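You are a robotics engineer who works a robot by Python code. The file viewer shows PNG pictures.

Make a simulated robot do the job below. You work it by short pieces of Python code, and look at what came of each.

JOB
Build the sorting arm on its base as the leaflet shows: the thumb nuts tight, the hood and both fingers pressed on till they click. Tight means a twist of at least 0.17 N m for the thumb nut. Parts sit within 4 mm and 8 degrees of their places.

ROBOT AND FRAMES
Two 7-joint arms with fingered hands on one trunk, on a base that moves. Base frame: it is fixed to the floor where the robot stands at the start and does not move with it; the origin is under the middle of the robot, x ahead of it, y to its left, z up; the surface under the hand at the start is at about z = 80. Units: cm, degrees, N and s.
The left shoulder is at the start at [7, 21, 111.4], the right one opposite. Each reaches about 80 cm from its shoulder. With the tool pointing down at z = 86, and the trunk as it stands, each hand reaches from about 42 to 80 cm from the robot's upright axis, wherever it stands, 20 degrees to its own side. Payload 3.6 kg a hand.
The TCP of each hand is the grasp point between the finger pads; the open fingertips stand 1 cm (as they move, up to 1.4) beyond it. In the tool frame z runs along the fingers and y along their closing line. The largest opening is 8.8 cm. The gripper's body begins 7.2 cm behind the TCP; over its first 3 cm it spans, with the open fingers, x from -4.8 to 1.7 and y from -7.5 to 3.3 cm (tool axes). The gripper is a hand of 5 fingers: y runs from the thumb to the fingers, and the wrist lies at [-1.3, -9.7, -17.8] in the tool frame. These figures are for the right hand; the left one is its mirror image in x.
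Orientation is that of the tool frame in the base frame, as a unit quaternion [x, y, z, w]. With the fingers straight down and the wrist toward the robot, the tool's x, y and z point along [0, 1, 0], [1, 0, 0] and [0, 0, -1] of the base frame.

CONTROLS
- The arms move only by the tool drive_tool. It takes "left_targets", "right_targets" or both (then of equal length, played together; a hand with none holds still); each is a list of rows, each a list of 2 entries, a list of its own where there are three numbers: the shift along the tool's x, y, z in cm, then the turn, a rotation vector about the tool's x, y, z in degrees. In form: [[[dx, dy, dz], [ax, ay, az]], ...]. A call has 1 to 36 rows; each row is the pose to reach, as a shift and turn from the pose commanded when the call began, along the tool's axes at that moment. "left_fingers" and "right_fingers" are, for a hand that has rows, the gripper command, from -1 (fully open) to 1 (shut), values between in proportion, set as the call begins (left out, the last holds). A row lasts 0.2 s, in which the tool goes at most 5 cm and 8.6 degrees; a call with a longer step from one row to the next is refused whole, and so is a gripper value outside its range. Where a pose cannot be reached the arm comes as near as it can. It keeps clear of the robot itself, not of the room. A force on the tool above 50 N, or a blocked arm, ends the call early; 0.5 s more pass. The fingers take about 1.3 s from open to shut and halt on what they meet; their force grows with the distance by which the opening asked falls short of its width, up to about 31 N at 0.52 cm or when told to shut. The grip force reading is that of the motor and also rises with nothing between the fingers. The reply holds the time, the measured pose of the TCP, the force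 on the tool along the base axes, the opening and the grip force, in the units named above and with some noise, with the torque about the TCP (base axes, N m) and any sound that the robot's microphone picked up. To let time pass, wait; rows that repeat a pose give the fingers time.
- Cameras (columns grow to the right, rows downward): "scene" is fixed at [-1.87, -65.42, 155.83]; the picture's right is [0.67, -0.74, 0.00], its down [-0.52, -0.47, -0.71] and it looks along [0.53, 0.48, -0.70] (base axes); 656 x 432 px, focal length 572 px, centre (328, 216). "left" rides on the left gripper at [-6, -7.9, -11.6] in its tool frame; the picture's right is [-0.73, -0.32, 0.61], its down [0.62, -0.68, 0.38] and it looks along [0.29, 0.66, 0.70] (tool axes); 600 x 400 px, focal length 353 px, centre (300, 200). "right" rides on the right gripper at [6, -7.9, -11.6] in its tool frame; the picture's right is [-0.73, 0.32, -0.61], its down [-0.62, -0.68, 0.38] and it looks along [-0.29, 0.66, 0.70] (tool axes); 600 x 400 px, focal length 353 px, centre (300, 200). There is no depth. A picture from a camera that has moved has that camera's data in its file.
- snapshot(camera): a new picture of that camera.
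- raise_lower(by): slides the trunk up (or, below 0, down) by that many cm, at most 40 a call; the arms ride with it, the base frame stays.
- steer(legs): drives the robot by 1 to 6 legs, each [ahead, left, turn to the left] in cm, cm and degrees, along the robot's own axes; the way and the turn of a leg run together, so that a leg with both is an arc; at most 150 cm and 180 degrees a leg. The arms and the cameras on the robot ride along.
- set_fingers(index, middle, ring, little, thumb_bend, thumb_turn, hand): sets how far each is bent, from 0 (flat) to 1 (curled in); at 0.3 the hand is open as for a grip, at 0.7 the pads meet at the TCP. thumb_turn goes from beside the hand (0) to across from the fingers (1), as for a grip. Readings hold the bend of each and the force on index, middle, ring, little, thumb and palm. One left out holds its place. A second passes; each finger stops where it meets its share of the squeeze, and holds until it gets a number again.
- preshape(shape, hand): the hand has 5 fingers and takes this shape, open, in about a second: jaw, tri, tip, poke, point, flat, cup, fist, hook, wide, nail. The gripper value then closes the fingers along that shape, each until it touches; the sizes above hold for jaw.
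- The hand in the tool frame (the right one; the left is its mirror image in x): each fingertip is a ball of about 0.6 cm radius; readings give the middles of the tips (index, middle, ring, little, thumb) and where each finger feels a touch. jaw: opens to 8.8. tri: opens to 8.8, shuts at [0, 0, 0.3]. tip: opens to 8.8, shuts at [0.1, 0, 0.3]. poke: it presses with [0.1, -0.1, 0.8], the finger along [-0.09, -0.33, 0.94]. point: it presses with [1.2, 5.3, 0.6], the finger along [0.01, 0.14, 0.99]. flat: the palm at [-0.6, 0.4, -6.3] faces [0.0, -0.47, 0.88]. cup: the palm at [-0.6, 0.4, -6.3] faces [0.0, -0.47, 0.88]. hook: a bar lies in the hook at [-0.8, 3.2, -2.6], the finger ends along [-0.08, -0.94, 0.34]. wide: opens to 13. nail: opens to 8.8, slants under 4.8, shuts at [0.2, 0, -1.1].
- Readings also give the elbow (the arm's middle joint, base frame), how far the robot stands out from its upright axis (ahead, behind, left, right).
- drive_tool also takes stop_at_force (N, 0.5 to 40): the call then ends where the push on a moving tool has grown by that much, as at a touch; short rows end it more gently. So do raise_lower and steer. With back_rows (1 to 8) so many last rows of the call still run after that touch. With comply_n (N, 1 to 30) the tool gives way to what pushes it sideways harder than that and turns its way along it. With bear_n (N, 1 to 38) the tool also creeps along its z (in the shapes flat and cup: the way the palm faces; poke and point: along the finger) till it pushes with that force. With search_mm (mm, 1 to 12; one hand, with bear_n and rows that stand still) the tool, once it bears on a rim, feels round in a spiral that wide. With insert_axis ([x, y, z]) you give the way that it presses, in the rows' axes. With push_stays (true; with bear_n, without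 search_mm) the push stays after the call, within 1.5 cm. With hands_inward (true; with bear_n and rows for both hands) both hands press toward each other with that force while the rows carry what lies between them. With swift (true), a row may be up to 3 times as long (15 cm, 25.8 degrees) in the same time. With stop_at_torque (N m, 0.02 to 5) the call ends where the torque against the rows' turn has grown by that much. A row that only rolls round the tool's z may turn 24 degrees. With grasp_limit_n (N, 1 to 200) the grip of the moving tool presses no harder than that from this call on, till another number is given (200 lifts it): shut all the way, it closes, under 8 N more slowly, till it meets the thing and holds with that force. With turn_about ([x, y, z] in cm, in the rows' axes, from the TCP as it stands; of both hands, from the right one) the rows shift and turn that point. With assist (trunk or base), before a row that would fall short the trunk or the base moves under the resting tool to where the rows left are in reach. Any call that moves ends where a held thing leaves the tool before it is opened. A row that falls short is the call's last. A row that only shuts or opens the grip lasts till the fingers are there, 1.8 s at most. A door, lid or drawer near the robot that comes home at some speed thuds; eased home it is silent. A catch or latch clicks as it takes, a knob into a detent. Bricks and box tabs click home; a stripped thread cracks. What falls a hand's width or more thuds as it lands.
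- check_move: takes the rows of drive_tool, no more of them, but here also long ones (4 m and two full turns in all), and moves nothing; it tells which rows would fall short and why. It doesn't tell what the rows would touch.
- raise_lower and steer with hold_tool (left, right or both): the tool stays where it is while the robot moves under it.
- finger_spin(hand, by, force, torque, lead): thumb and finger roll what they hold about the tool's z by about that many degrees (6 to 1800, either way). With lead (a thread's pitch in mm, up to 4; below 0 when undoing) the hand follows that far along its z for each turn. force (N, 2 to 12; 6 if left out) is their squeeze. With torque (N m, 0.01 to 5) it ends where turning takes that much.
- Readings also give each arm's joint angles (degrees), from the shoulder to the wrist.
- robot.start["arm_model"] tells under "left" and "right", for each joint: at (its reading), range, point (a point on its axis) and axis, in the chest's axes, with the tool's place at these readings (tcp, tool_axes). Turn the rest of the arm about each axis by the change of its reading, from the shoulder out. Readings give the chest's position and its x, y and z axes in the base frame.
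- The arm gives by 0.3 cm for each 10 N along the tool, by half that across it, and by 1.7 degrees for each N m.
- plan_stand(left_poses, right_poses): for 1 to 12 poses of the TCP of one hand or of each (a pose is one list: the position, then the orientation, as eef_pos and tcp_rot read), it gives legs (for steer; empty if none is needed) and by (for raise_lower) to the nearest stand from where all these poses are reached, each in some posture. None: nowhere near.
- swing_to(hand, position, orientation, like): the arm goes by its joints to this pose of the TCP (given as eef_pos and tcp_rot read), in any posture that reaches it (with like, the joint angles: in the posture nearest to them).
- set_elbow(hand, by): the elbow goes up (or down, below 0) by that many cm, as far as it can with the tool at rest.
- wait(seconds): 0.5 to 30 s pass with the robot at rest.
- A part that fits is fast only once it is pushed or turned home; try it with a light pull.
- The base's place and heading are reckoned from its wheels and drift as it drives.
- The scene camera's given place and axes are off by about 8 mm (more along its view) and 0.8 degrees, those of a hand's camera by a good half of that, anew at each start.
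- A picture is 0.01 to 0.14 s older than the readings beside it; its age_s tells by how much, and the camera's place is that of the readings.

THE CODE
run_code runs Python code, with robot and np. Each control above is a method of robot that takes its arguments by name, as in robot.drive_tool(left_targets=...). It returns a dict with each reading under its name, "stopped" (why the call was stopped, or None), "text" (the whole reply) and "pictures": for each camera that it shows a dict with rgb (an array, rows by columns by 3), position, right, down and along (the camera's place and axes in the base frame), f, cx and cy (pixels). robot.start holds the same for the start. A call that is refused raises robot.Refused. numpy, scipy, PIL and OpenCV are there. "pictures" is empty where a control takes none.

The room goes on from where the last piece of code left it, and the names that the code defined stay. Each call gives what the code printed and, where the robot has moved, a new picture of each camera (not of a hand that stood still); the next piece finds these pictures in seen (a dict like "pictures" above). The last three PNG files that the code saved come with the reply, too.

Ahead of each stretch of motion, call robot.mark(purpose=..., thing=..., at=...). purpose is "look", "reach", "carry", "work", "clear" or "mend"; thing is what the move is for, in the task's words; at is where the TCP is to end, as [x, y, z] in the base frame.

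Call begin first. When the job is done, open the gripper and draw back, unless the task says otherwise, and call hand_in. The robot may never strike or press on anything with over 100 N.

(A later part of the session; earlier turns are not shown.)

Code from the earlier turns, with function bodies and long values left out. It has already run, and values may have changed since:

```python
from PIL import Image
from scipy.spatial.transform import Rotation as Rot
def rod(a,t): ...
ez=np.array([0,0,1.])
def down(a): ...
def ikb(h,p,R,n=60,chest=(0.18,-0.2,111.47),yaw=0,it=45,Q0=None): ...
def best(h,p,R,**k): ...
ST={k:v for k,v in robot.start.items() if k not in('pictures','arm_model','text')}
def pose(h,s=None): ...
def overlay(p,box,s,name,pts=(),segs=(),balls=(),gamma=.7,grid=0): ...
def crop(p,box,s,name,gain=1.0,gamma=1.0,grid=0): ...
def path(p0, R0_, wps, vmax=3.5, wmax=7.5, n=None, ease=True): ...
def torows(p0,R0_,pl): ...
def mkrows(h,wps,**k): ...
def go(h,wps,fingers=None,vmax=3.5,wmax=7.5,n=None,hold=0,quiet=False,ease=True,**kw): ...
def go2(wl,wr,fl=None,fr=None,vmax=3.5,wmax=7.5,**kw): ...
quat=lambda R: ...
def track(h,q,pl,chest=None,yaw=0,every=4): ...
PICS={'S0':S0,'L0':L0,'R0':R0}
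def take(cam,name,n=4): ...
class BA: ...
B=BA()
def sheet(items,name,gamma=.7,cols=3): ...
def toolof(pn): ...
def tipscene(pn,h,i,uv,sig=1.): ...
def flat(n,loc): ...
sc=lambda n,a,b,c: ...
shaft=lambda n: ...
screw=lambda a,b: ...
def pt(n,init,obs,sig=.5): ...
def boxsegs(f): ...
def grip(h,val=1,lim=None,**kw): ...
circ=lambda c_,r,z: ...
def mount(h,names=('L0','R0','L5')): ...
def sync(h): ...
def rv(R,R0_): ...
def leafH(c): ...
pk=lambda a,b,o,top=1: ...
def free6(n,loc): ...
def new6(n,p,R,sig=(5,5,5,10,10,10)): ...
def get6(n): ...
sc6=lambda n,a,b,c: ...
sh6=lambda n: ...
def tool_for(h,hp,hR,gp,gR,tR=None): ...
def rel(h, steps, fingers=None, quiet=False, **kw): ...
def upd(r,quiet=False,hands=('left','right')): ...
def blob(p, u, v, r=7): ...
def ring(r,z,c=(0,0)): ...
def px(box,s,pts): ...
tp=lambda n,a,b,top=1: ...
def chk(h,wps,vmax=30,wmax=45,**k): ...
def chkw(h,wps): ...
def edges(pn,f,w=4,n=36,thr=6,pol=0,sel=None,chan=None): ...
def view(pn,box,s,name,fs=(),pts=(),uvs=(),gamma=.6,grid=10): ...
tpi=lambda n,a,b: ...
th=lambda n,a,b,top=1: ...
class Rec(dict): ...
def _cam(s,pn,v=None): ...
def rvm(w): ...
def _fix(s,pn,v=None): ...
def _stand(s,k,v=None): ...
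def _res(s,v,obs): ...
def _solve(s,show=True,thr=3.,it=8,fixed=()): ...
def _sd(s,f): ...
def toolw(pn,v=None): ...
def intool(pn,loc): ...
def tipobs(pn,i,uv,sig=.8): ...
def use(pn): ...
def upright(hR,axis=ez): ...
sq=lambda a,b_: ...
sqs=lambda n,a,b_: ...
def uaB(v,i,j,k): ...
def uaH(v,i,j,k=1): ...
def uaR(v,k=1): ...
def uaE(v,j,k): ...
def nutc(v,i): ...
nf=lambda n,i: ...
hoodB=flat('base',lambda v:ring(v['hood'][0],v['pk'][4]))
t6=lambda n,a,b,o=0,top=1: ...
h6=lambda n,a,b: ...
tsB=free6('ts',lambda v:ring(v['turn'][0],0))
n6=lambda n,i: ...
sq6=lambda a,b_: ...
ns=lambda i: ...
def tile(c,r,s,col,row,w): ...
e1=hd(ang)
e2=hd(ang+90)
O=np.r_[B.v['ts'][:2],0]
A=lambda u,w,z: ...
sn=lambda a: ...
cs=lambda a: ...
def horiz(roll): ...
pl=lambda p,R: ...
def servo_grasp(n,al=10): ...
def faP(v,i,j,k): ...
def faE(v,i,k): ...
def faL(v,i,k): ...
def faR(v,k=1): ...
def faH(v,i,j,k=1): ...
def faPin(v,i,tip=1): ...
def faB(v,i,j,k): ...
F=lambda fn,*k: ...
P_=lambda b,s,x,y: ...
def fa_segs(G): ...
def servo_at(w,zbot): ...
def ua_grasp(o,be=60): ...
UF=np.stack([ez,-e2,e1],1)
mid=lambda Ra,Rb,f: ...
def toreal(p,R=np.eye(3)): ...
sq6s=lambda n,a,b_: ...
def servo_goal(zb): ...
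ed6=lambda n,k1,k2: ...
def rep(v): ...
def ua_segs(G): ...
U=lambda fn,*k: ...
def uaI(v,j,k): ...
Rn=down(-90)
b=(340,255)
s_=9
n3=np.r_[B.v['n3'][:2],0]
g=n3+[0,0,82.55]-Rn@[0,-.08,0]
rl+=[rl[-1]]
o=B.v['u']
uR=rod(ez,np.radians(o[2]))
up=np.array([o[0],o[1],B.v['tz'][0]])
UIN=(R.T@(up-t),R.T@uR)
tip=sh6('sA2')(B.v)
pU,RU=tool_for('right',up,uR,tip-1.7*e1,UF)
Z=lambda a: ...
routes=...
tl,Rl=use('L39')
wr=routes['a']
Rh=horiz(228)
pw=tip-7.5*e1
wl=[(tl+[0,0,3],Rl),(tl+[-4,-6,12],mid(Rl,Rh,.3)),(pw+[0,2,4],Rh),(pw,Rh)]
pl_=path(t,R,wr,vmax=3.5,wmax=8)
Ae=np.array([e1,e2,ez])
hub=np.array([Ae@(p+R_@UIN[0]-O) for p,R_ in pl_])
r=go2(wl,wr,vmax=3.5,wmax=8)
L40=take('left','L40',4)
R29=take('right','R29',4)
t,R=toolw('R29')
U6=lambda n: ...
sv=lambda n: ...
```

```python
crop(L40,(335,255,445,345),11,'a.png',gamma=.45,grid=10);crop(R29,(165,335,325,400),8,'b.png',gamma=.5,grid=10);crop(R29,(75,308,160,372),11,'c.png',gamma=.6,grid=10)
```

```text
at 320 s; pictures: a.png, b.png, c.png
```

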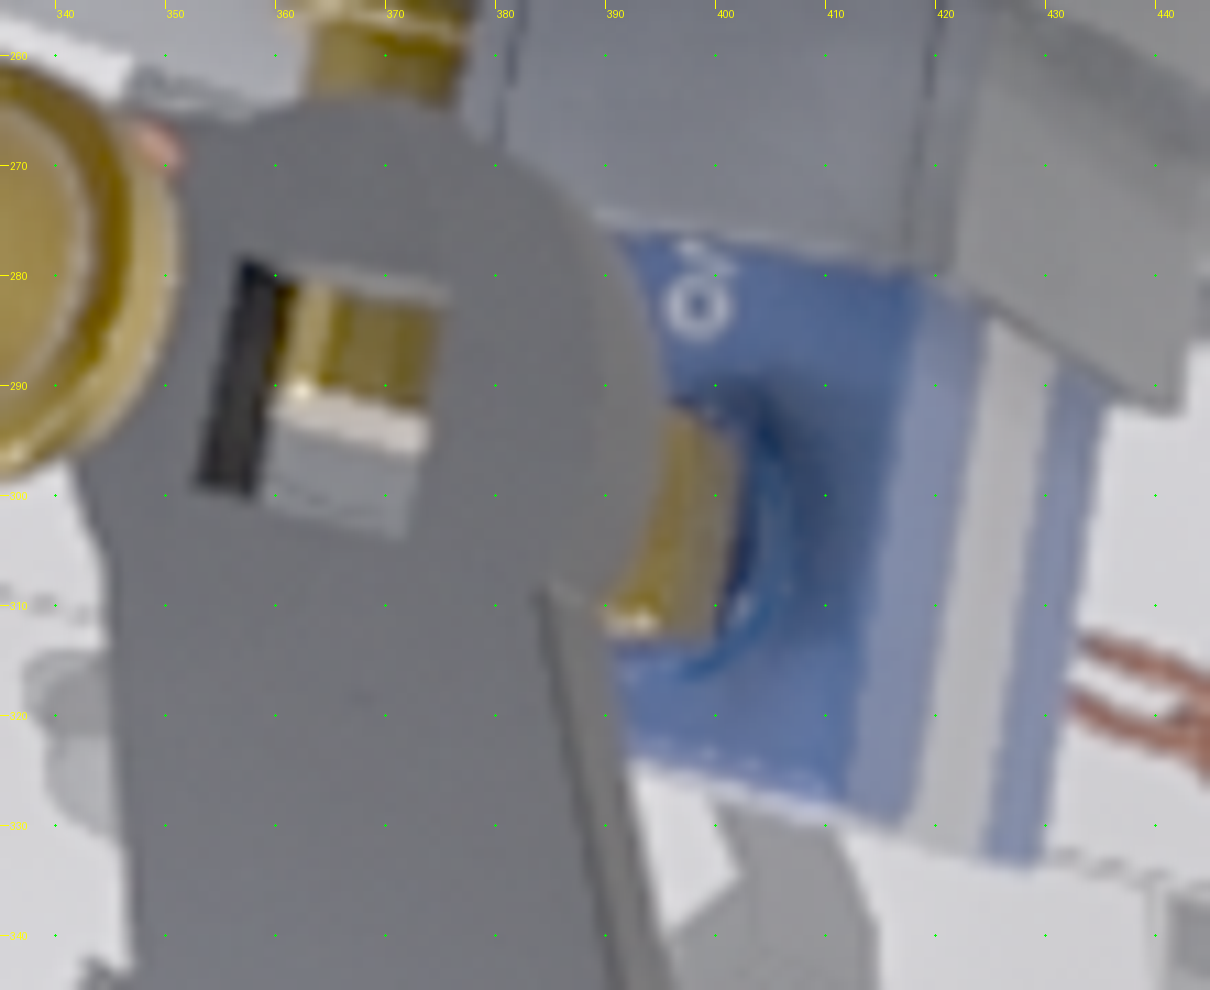

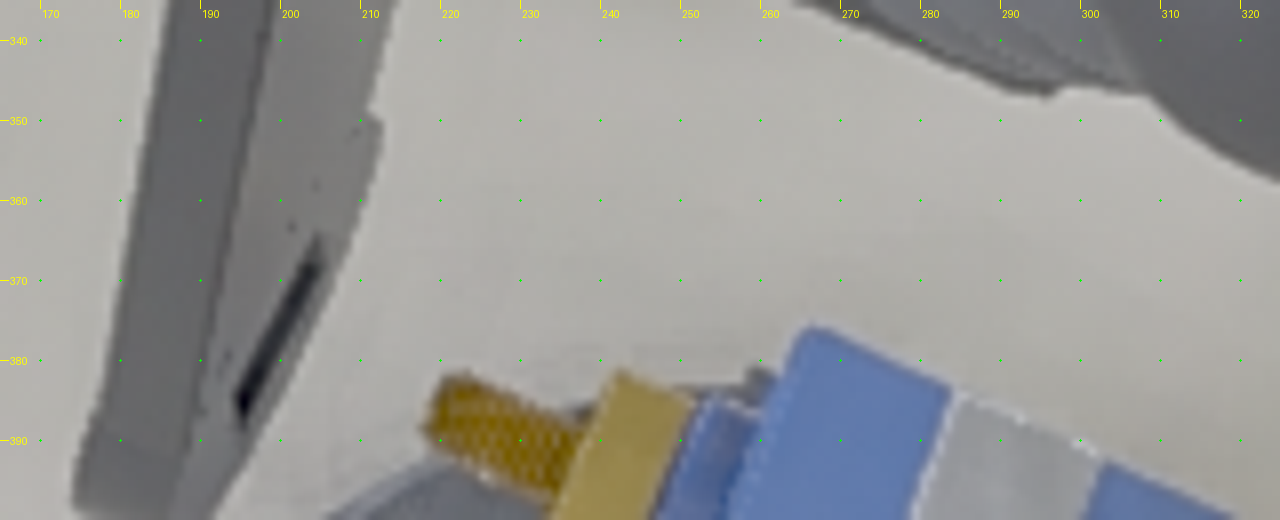

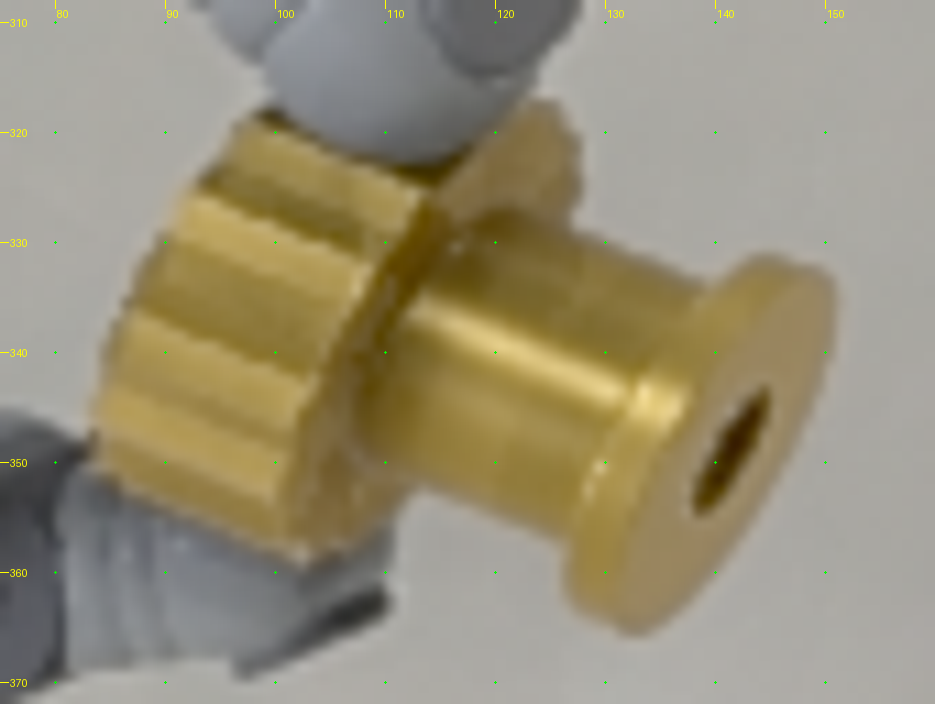

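```python
G=U6('hU');b=(335,255);s_=11
for k,uv in {(-1,1,0):(240,253),(1,1,0):(190,490),(-1,-1,0):(452,288),(1,-1,0):(408,541),(-1,1,1):(295,282)}.items(): B.add('L40',G(uaH,*k),P_(b,s_,*uv),.5,'hU')
B.add('L40',G(uaR,1),px(b,s_,[(560,185),(630,265),(667,400),(655,510),(620,585)]),.6,'hU');B.add('L40',G(uaR,0),px(b,s_,[(370,97),(270,113),(72,470),(100,555)]),.6,'hU')
B.add('L40',G(uaE,1,0),px(b,s_,[(105,600),(130,950)]),.6,'hU');B.add('L40',G(uaE,-1,0),px(b,s_,[(540,600),(620,980)]),.7,'hU');B.add('L40',G(uaE,-1,1),px(b,s_,[(612,680),(672,970)]),.6,'hU')
B.add('L40',sc6('sA2',1,1,1),P_(b,s_,843,815),.8,'sA2');B.add('L40',sc6('sA2',1,1,0),P_(b,s_,1040,872),.6,'sA2')
B.add('L40',ed6('sA2',(1,-1,1),(1,1,1)),px(b,s_,[(640,762),(750,790)]),.6,'sA2');B.add('L40',ed6('sA2',(1,1,0),(-1,1,0)),px(b,s_,[(1107,420),(1045,820)]),.6,'sA2')
B.add('L40',sq6s('sA2',1,1),P_(b,s_,662,637),1.,'sA2')
B.add('L40',t6('ts',1,1),P_(b,s_,950,277),.8,'ts');B.add('L40',t6('ts',1,-1),P_(b,s_,1183,415),.6,'ts')
b=(280,150);s_=4.6
B.add('L40',hoodB,px(b,s_,[(215,143),(300,105),(400,98),(550,122),(700,178),(775,232)]),.7,'hood');B.add('L40',tsB,px(b,s_,[(150,343),(280,330),(450,350),(600,392),(740,452)]),.7,'ts')
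b=(165,335);s_=8
B.add('R29',G(uaE,1,0),px(b,s_,[(167,10),(103,400)]),.6,'hU');B.add('R29',G(uaE,1,1),px(b,s_,[(268,10),(205,370)]),.6,'hU');B.add('R29',G(uaE,-1,1),px(b,s_,[(398,5),(372,95)]),.6,'hU')
B.add('R29',G(uaR,1),px(b,s_,[(384,130),(362,225),(290,370),(220,505)]),.6,'hU');B.add('R29',G(uaH,-1,1),P_(b,s_,243,432),.8,'hU');B.add('R29',G(uaH,1,-1),P_(b,s_,320,230),1.,'hU')
B.add('R29',sh6('sA2'),P_(b,s_,440,402),.6,'sA2');B.add('R29',sq6s('sA2',1,1),P_(b,s_,618,366),.7,'sA2');B.add('R29',sc6('sA2',1,1,1),P_(b,s_,803,320),.7,'sA2')
B.add('R29',ed6('sA2',(1,1,1),(1,1,0)),px(b,s_,[(940,383),(1220,508)]),.6,'sA2')
b=(130,180);s_=5
for k,uv in {(1,-1,0):(487,120),(1,1,0):(307,398),(1,-1,2):(970,308),(0,1,0):(322,515)}.items(): B.add('R29',G(uaB,*k),P_(b,s_,*uv),.6,'hU')
b=(75,308);s_=11
tl,Rl=toolw('L40');NF=lambda R_:R_@np.diag([1,-1,-1.])
new6('hn3',tl+Rl@[0,-.05,2.45],NF(Rl),(.2,.2,.2,4,4,4))
B.add('R29',free6('hn3',[0,0,0]),P_(b,s_,732,450),.5,'hn')
B.add('R29',n6('hn3',2),px(b,s_,[(838,305),(805,425),(720,565),(640,637)]),.6,'hn');B.add('R29',n6('hn3',0),px(b,s_,[(88,420),(130,300),(200,180),(255,118)]),.7,'hn')
B.add('L40',n6('hn3',2),px((335,255),11,[(150,150),(180,260),(150,380),(60,462)]),.6,'hn')
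B.add('L40',n6('hn3',0),px((280,150),4.6,[(8,490),(45,440),(110,413)]),.7,'hn')
B.solve(show=['sA2','hU','hn3','ua','p_L40','p_R29'])
def armrep(n,s):
    sp,sR=get6(s);UFs=sR@np.diag([1,-1,-1.])
    o,sd=B.est(lambda v:Ae@(free6(n,[0,0,0])(v)-sh6(s)(v)));print('hole face - stud tip (u,w,z)',o,sd,'rot (u,w,z)',Ae@rv(get6(n)[1],UFs),'servo rot',Ae@rv(sR,np.stack([ez,e2,-e1],1)));return UFs
UFs=armrep('hU','sA2')
tl,Rl=toolw('L40');hp,hR=get6('hn3');print('nut in hand',Rl.T@(hp-tl),Rl.T@hR[:,2])
```

```text
sA2 [53.13 -7.9  87.33 -0.05  0.02 -0.72] +- [0.03 0.03 0.03 0.45 0.36 0.29]
hU [45.69 -6.85 88.4  -0.05  0.18  0.2 ] +- [0.04 0.04 0.03 0.34 0.2  0.36]
hn3 [42.67 -6.41 88.5   0.78  0.4   2.14] +- [0.04 0.04 0.04 3.93 1.19 1.48]
ua [ 8.14 10.06 -3.    1.54  4.51  0.66  1.5   0.6   1.25] +- [0.04 0.04 0.05 0.01 0.02 0.02 0.01 0.01 0.01]
p_L40 [ 0.04 -0.01 -0.05 -0.02  0.1   0.05] +- [0.04 0.04 0.04 0.09 0.09 0.08]
p_R29 [ 0.06  0.05  0.01  0.11 -0.09 -0.03] +- [0.04 0.04 0.05 0.09 0.09 0.09]
rms 0.73 [('S3', 'ua', [2.2, -1.5]), ('R0', 'ua', [3.4, -2.2]), ('S9', 'f', [-2.4, -1.3]), ('L36', 'ts', [2.3, 1.1]), ('R25', 'ua', [1.1, -2.3]), ('L40', 'hU', [3.5, 0.3]), ('L40', 'hU', [3.1, 1.0])]
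hole face - stud tip (u,w,z) [-1.92 -0.01 -0.01] [0.03 0.03 0.03] rot (u,w,z) [-0.02 -0.11  1.47] servo rot [ 0.09  0.07 -0.98]
nut in hand [-0.02 -0.03  2.59] [ 0.03  0.02 -1.  ]
at 320 s; pictures: none, as the robot has not moved
```

```python
t,R=use('R29');hp,hR=get6('hU');UIN=(R.T@(hp-t),R.T@hR);tip=sh6('sA2')(B.v);ax=UFs[:,2]
p1,R1_=tool_for('right',hp,hR,tip+.1*ax,UFs)
r=go('right',[(p1,R1_)],n=4,hold=1,stop_at_force=3)
L41=take('left','L41',4);R30=take('right','R30',4);t,R=toolw('R30');print(Ae@(t-p1),Ae@rv(R,R1_))
new6('hU2',t+R@UIN[0],R@UIN[1],(.3,.3,.3,.5,.5,.5))
B.par('p_L41',B.v['p_L40'],np.array([.04]*3+[.06]*3))
view('L41',(345,255,455,345),11,'a.png',ua_segs(U6('hU2')),pts=[sh6('sA2')],gamma=.45);view('R30',(160,335,300,400),9,'b.png',ua_segs(U6('hU2')),pts=[sh6('sA2')],gamma=.5)
```

```text
t 321.0 [] 
  right [51.48, -4.57, 97.9] F [0.0, 0.5, -0.3] T [-0.01, 0.0, -0.04] w 2.38 ff [7.6, 7.4, 0.0, 0.0, 15.0, 0.0] q [56, 37, -69, 98, 105, -71, -23]
[ 0.04  0.03 -0.06] [-0.12  0.2  -0.11]
at 321 s; pictures: scene, right, a.png, b.png
```

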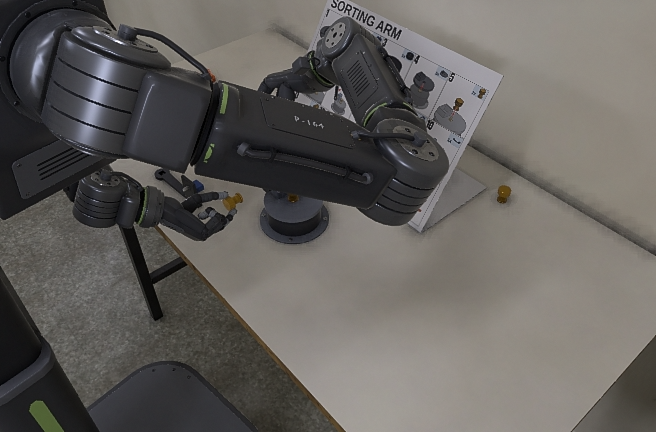

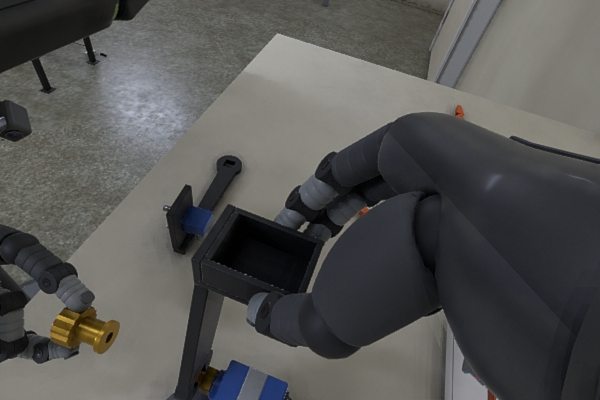

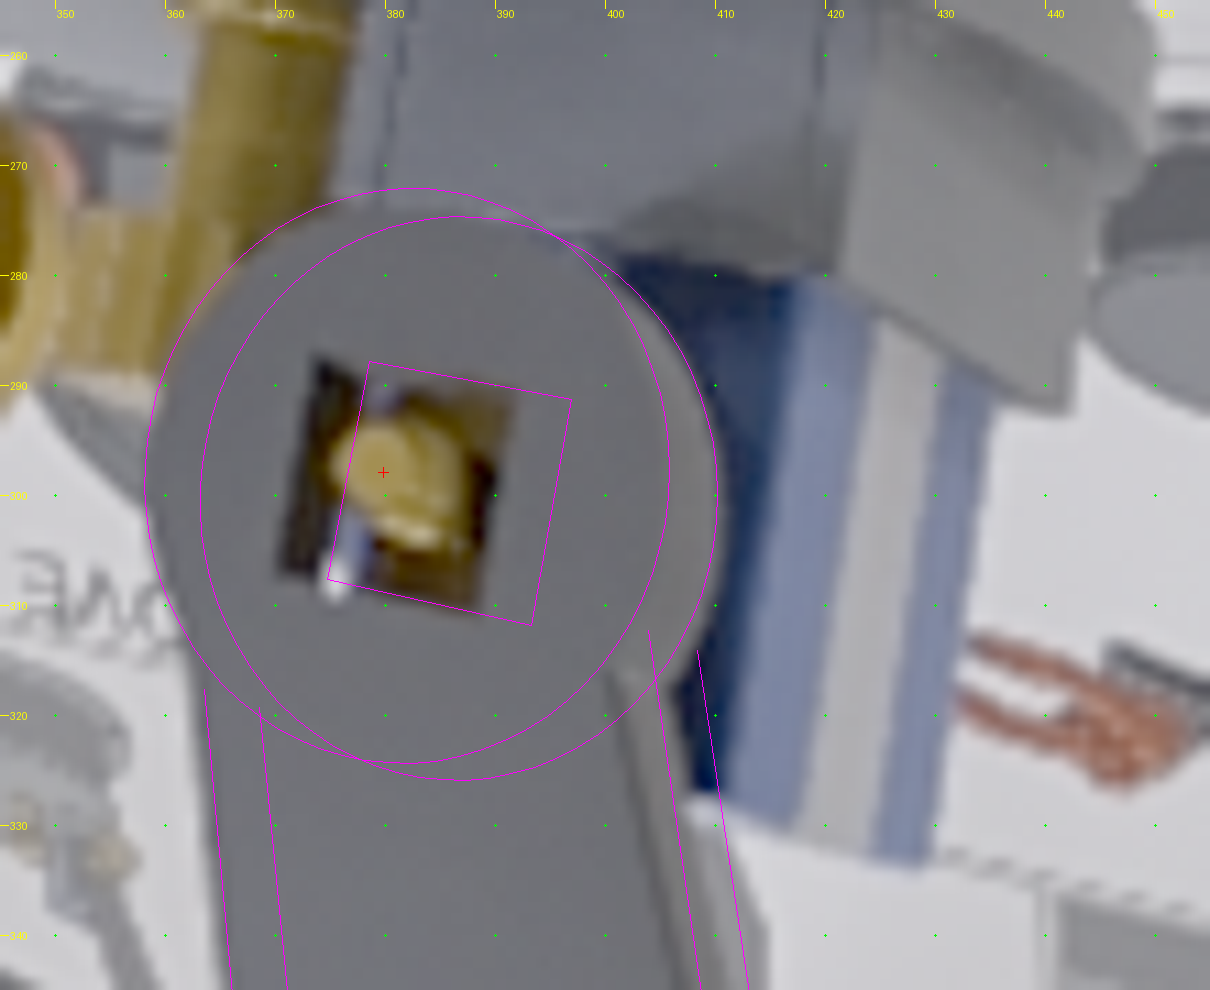

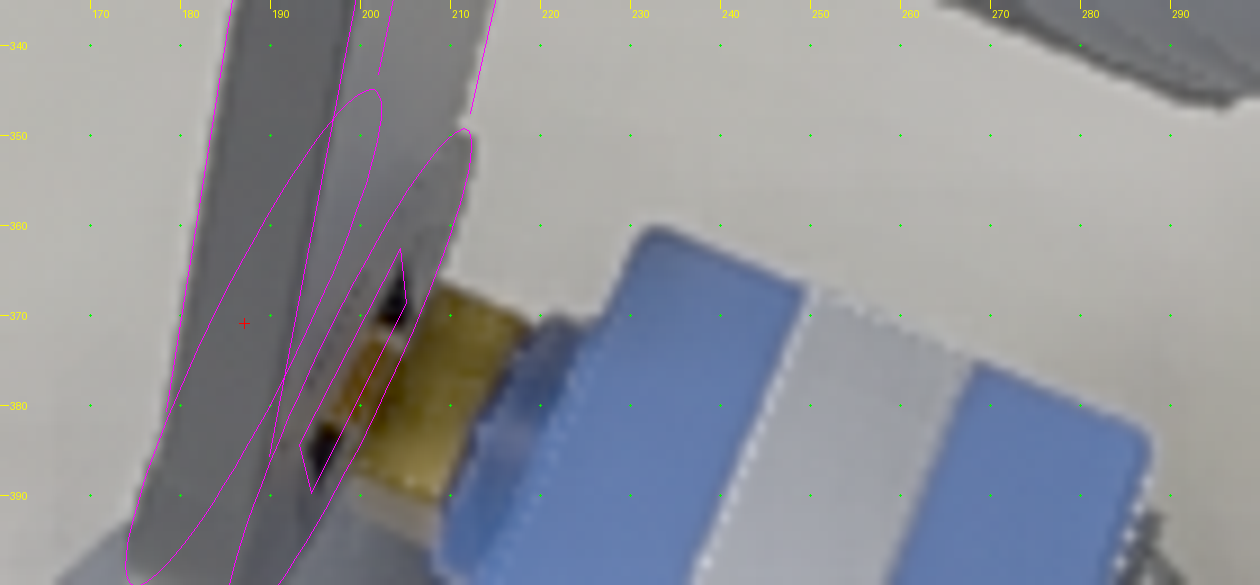

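```python
G=U6('hU2');b=(345,255);s_=11
for k,uv in {(-1,1,0):(313,350),(1,1,0):(272,575),(-1,-1,0):(520,392),(1,-1,0):(478,620)}.items(): B.add('L41',G(uaH,*k),P_(b,s_,*uv),.5,'hU')
B.add('L41',G(uaR,1),px(b,s_,[(650,303),(710,400),(728,500),(700,640)]),.6,'hU');B.add('L41',G(uaR,0),px(b,s_,[(330,208),(240,262),(145,505),(175,625)]),.7,'hU')
B.add('L41',sh6('sA2'),P_(b,s_,373,465),.5,'sA2');B.add('L41',sc6('sA2',1,1,0),P_(b,s_,930,872),.6,'sA2');B.add('L41',t6('ts',1,-1),P_(b,s_,1073,415),.6,'ts')
b=(160,335);s_=9
B.add('R30',G(uaR,1),px(b,s_,[(474,150),(448,255),(365,420),(285,575)]),.6,'hU');B.add('R30',G(uaE,1,0),px(b,s_,[(228,10),(168,380)]),.6,'hU');B.add('R30',G(uaE,1,1),px(b,s_,[(345,10),(292,290)]),.6,'hU')
B.add('R30',sc6('sA2',1,1,1),P_(b,s_,643,218),.7,'sA2');B.add('R30',sc6('sA2',1,1,0),P_(b,s_,1158,432),.7,'sA2')
sqe=lambda n,a,b_:free6(n,lambda v:[[v['servo'][3]+a*v['sq'][0],b_*v['sq'][0],v['servo'][2]+z] for z in(.4,1.2)])
B.add('R30',sqe('sA2',1,1),px(b,s_,[(450,280),(530,320)]),.6,'sA2');B.add('R30',sqe('sA2',1,-1),px(b,s_,[(360,472),(432,505)]),.8,'sA2')
B.solve(show=['sA2','hU2'],it=5);UFs=armrep('hU2','sA2');ax=UFs[:,2]
t,R=use('R30');hp,hR=get6('hU2');d=sh6('sA2')(B.v)-hp;d-=ax*(d@ax);print(Ae@d)
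robot.mark(purpose='work',thing='upper arm',at=(t+1.0*ax).tolist())
r=rel('right',[d,d]+[d+ax*z for z in np.arange(.12,1.25,.12)],stop_at_force=2.5)
L42=take('left','L42',4);R31=take('right','R31',4);print(Ae@(toolof('R31')[0]-toolof('R30')[0]),r['right_touch'])
crop(L42,(345,255,455,345),9,'a.png',gamma=.45,grid=10);crop(R31,(160,335,300,400),9,'b.png',gamma=.5,grid=10)
```

```text
sA2 [53.13 -7.89 87.33 -0.1  -0.03 -0.59] +- [0.03 0.03 0.03 0.44 0.31 0.25]
hU2 [47.73 -7.05 88.44  0.02 -0.21 -0.12] +- [0.04 0.04 0.03 0.45 0.27 0.44]
rms 0.73 [('S3', 'ua', [2.2, -1.5]), ('R0', 'ua', [3.3, -2.2]), ('S9', 'f', [-2.4, -1.3]), ('L36', 'ts', [2.4, 1.1]), ('R25', 'ua', [1.0, -2.3]), ('L40', 'hU', [3.5, 0.3]), ('L40', 'hU', [3.1, 1.0])]
hole face - stud tip (u,w,z) [0.14 0.06 0.04] [0.04 0.03 0.03] rot (u,w,z) [-0.03  0.05 -0.37] servo rot [ 0.04  0.02 -0.85]
[-0.   -0.06 -0.04]
t 323.8 [] 
  right [52.8, -4.74, 97.72] F [-0.6, -0.9, 0.0] T [0.0, 0.02, -0.03] w 2.38 ff [8.0, 7.4, 0.0, 0.0, 15.3, 0.0] q [60, 37, -74, 95, 109, -69, -26]
[ 1.3  -0.21  0.06] [[0.74, 1.56, 0.29], [-0.72, 1.49, 0.32], None, None, [0.0, -1.67, 0.17]]
at 324 s; pictures: scene, right, a.png, b.png
```

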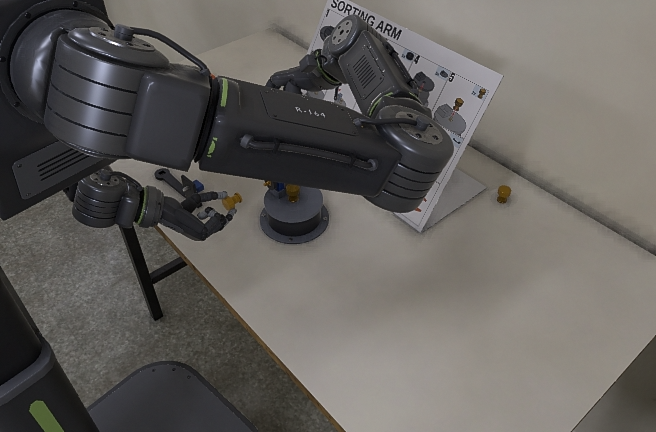

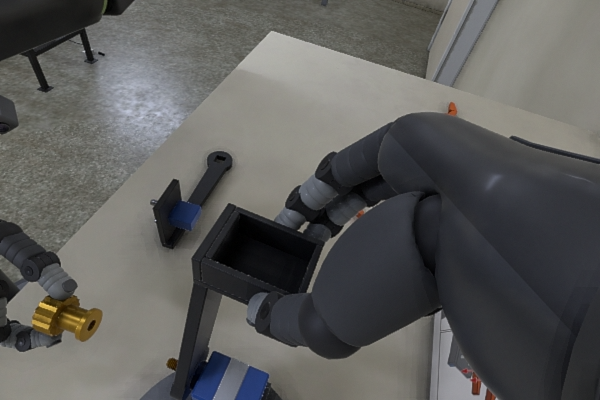

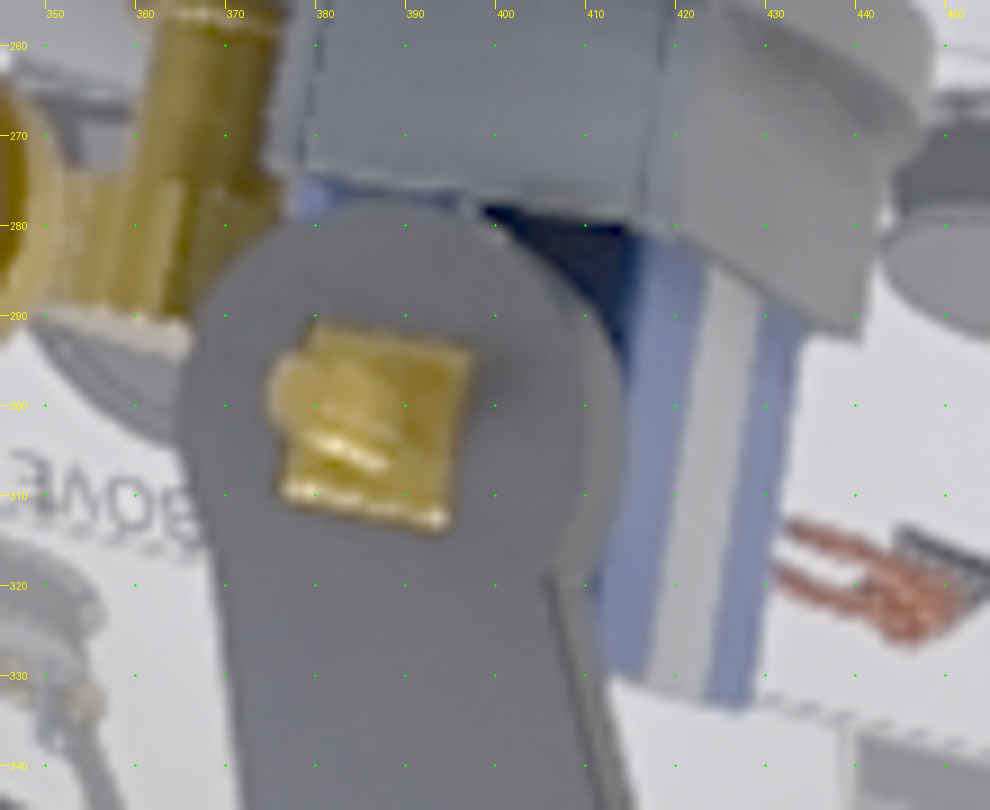

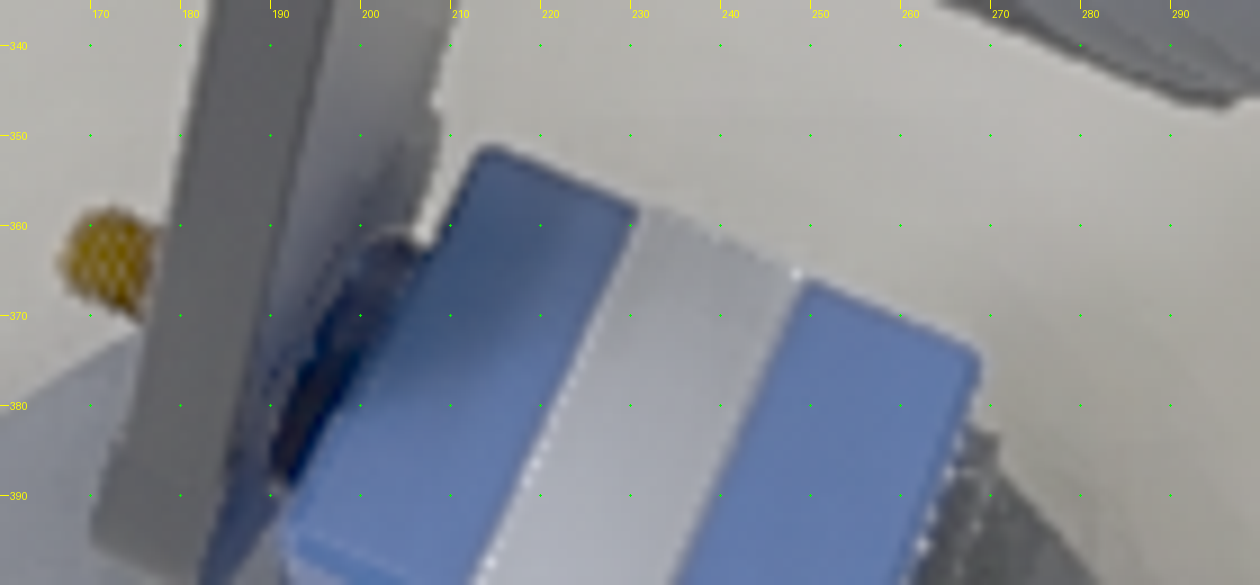

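```python
import inspect
take('scene','S16')
view('L42','a.png') if False else None
def full(pn,name,s=2,gamma=.8):
    p=PICS[pn];im=Image.fromarray((255*(np.clip(p['rgb'],0,255)/255)**gamma).astype(np.uint8));im=im.resize((im.width*s,im.height*s),Image.BICUBIC);im.save(name)
full('L42','a.png');full('R31','b.png');full('S16','c.png')
```

```text
at 324 s; pictures: a.png, b.png, c.png
```

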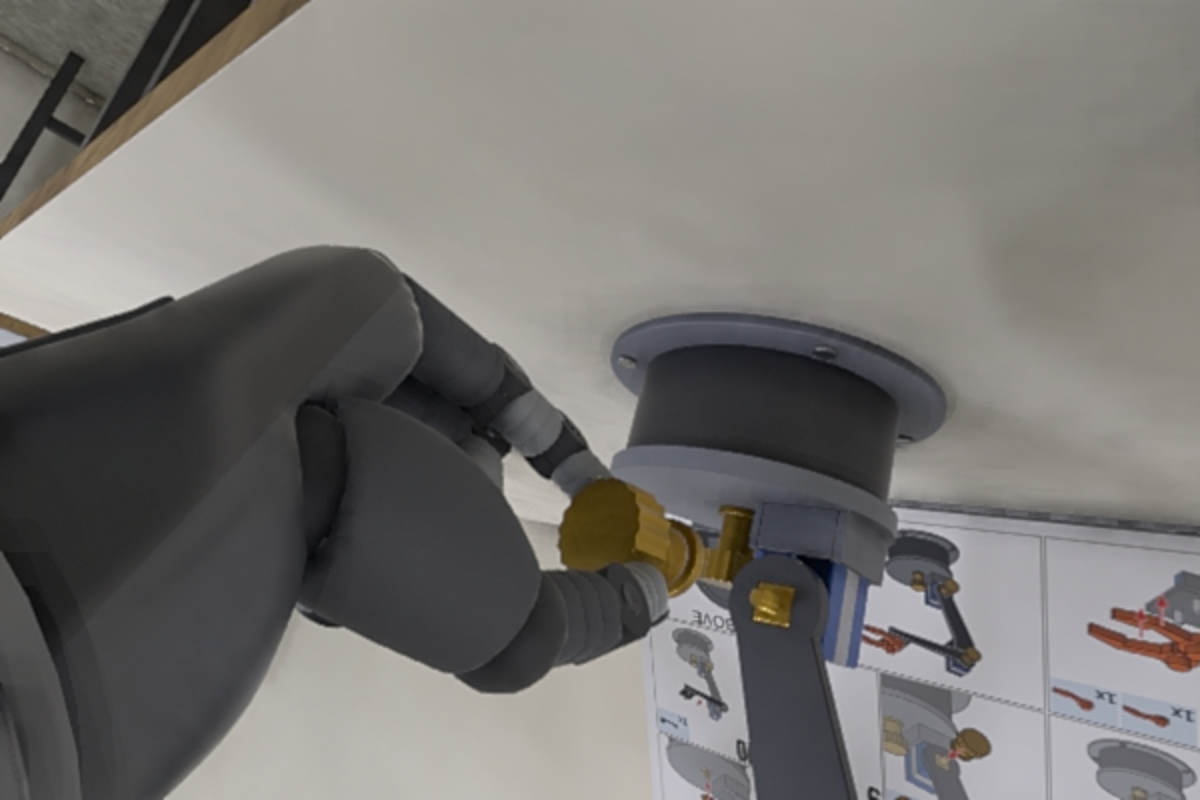

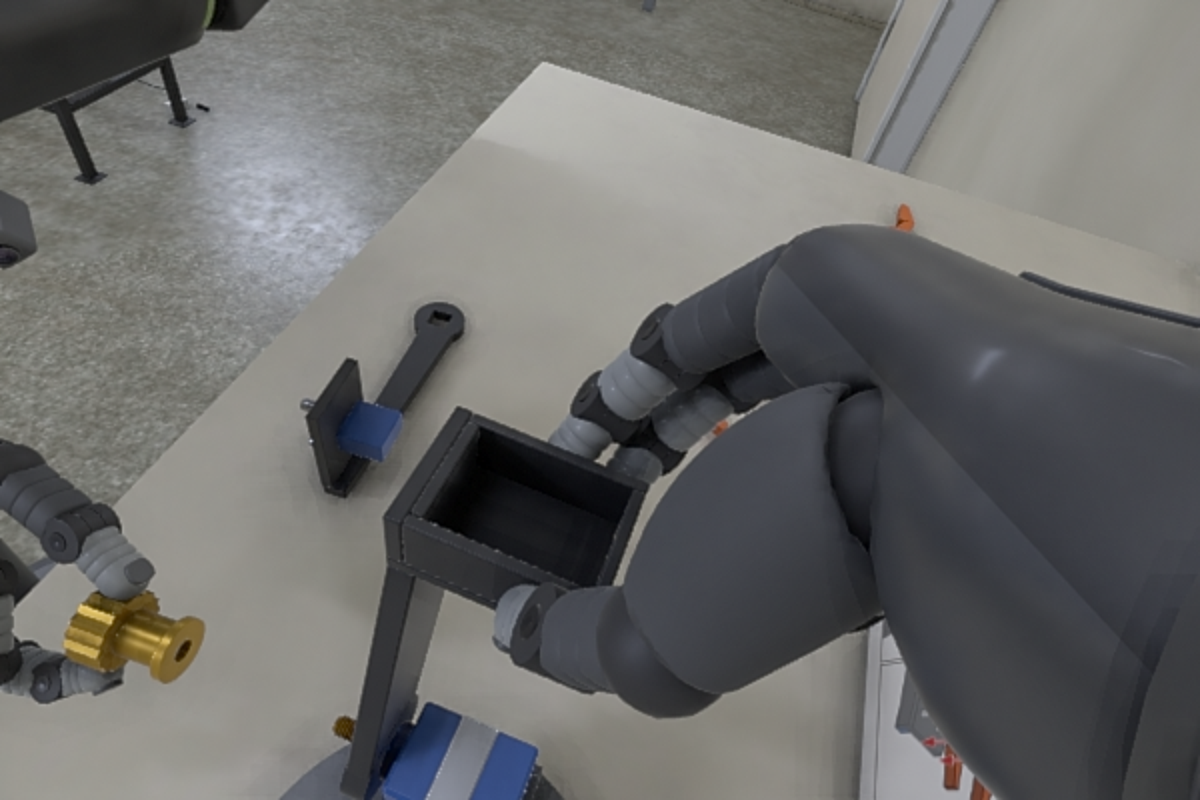

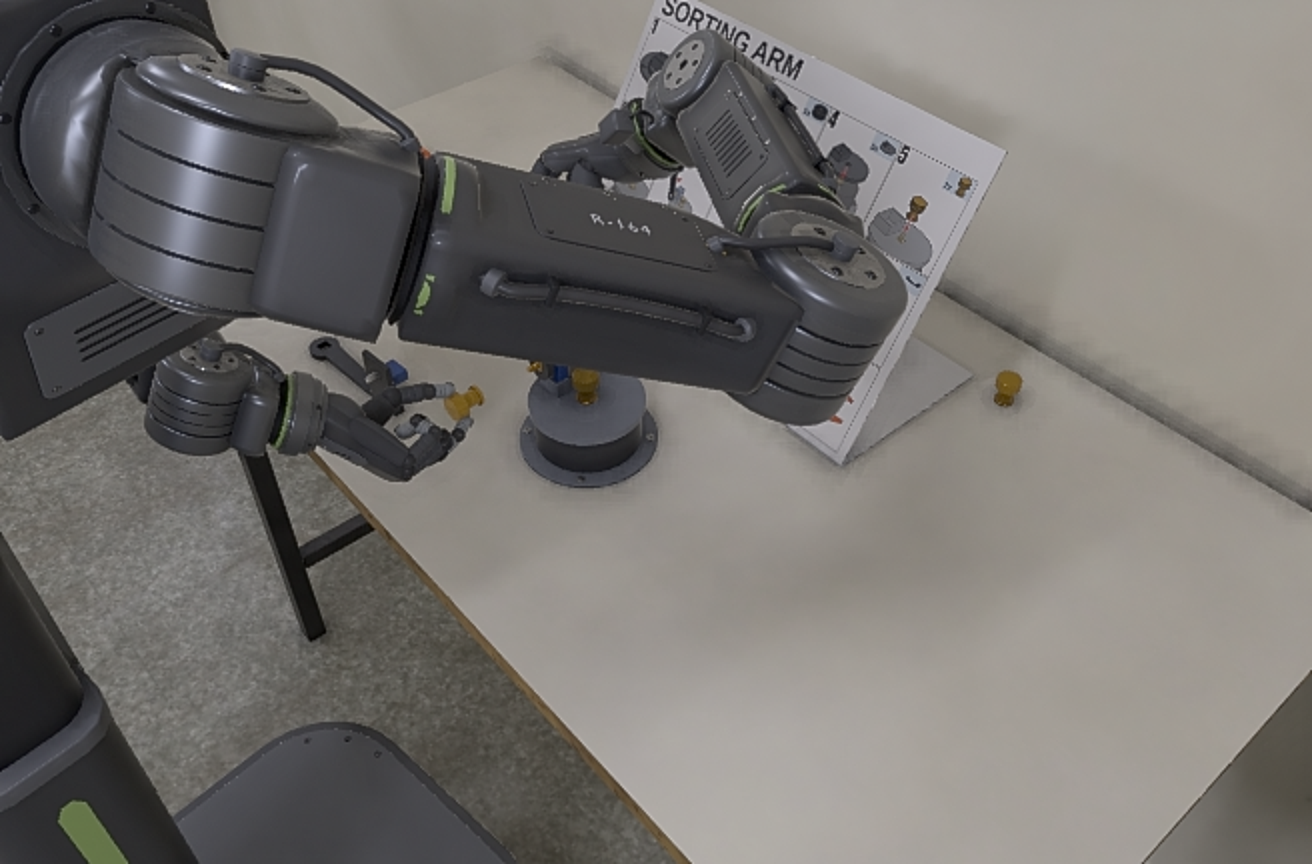

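```python
sv=[np.array(e) for e in boxsegs(lambda a,b,c:sc6('sA2',a,b,c)(B.v))]
stud=free6('sA2',lambda v:ring(.4,v['servo'][2]+v['servo'][4],(v['servo'][3],0)))
sqs=lambda n,z:free6(n,lambda v:np.array([[v['servo'][3]+i*v['sq'][0],j*v['sq'][0],v['servo'][2]+z] for i,j in((1,1),(1,-1),(-1,-1),(-1,1),(1,1))]))
view('L42',(270,220,450,370),6,'a.png',fs=sv+[stud,sqs('sA2',1.14)]+[n6('hn3',i) for i in range(4)],pts=[sh6('sA2')])
view('R31',(20,270,290,400),4.5,'b.png',fs=sv+[stud]+[n6('hn3',i) for i in range(4)],pts=[sh6('sA2')])
for h in('left','right'):print(h,ST[h+'_eef_pos'],ST[h+'_force'],ST[h+'_torque'],ST[h+'_finger forces'])
print(toolw('L42'),toolw('R31'))
```

```text
left [39.94, -6.15, 88.35] [-0.4, 0.7, 0.0] [0.02, -0.01, 0.0] [13.0, 0.0, 0.0, 0.0, 12.8, 0.1]
right [52.8, -4.74, 97.72] [-0.6, -0.9, 0.0] [0.0, 0.02, -0.03] [8.0, 7.4, 0.0, 0.0, 15.3, 0.0]
(array([40.02, -6.  , 88.33]), array([[-0.1 , -0.09,  0.99],
       [-0.73, -0.67, -0.13],
       [ 0.67, -0.74, -0.  ]])) (array([52.86, -4.88, 97.86]), array([[-0.86,  0.15, -0.49],
       [ 0.13,  0.99,  0.08],
       [ 0.5 ,  0.  , -0.87]]))
at 324 s; pictures: a.png, b.png
```

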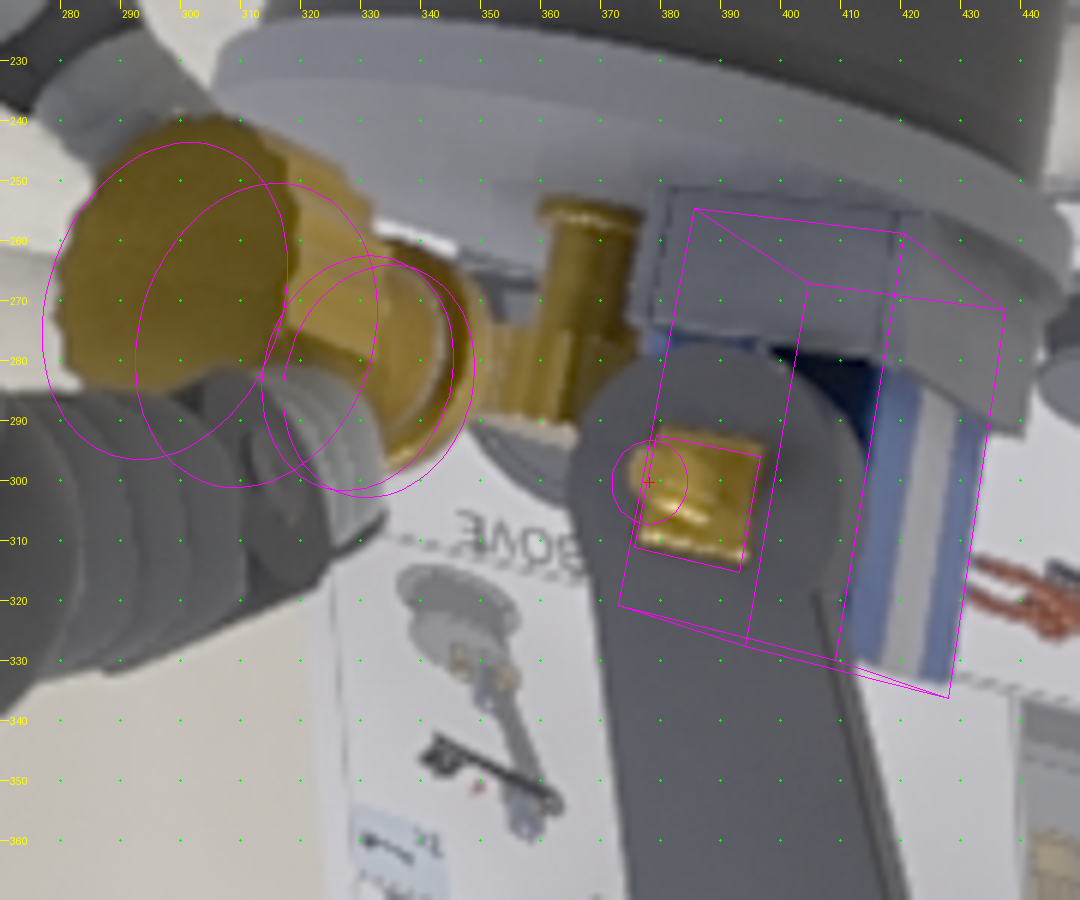

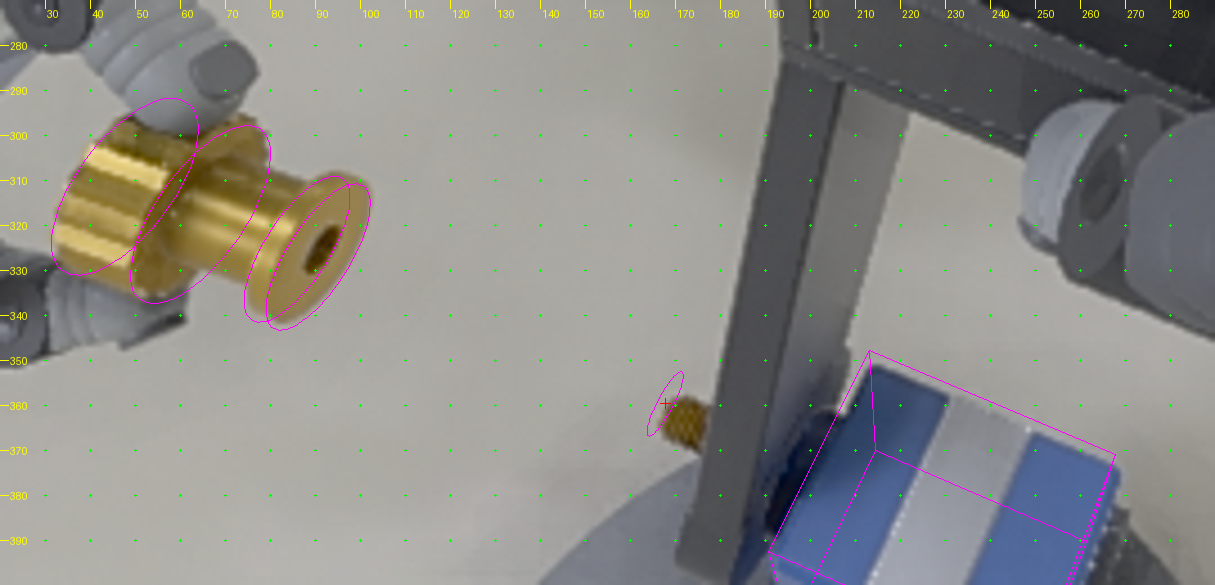

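```python
t41,R41=toolw('L41');pn_,Rn_=get6('hn3')
nloc=R41.T@(pn_-t41);nR=R41.T@Rn_;print(nloc,nR[:,2])
use('L42')
sp,sR=get6('sA2');ax=-sR[:,2];tip=sh6('sA2')(B.v);print(ax,tip)
t,R=pose('left');na=-(R@nR)[:,2]
D=Rot.align_vectors([ax],[na])[0].as_matrix();Rg=D@R
pg=tip-0.8*ax-Rg@nloc;print(pg,rv(Rg,R))
chk('left',[(pg,Rg)],vmax=2,wmax=5)
robot.mark(purpose='carry',thing='thumb nut',at=pg.tolist())
go('left',[(pg,Rg)],vmax=1.3,hold=1)
take('left','L43');take('right','R32')
t,R=toolw('L43');new6('hn4',t+R@nloc,R@nR)
view('L43',(270,220,450,370),6,'a.png',fs=sv+[stud,sqs('sA2',1.14)]+[n6('hn4',i) for i in range(4)],pts=[sh6('sA2')])
view('R32',(90,290,290,400),6,'b.png',fs=sv+[stud]+[n6('hn4',i) for i in range(4)],pts=[sh6('sA2')])
```

```text
[-0.03 -0.01  2.55] [ 0.03  0.02 -1.  ]
[ 0.99 -0.14 -0.  ] [47.58 -7.09 88.41]
[44.28 -6.55 88.39] [-0.07 -0.48 -2.88]
check left 3 every row is in reach
t 325.6 [] 
  left [44.29, -6.7, 88.52] F [-0.5, -0.4, -0.2] T [0.01, 0.01, 0.02] w 1.98 ff [12.5, 0.0, 0.0, 0.0, 12.4, 0.1] q [24, 25, -98, 117, -40, -63, -55]
at 326 s; pictures: scene, left, a.png, b.png
```

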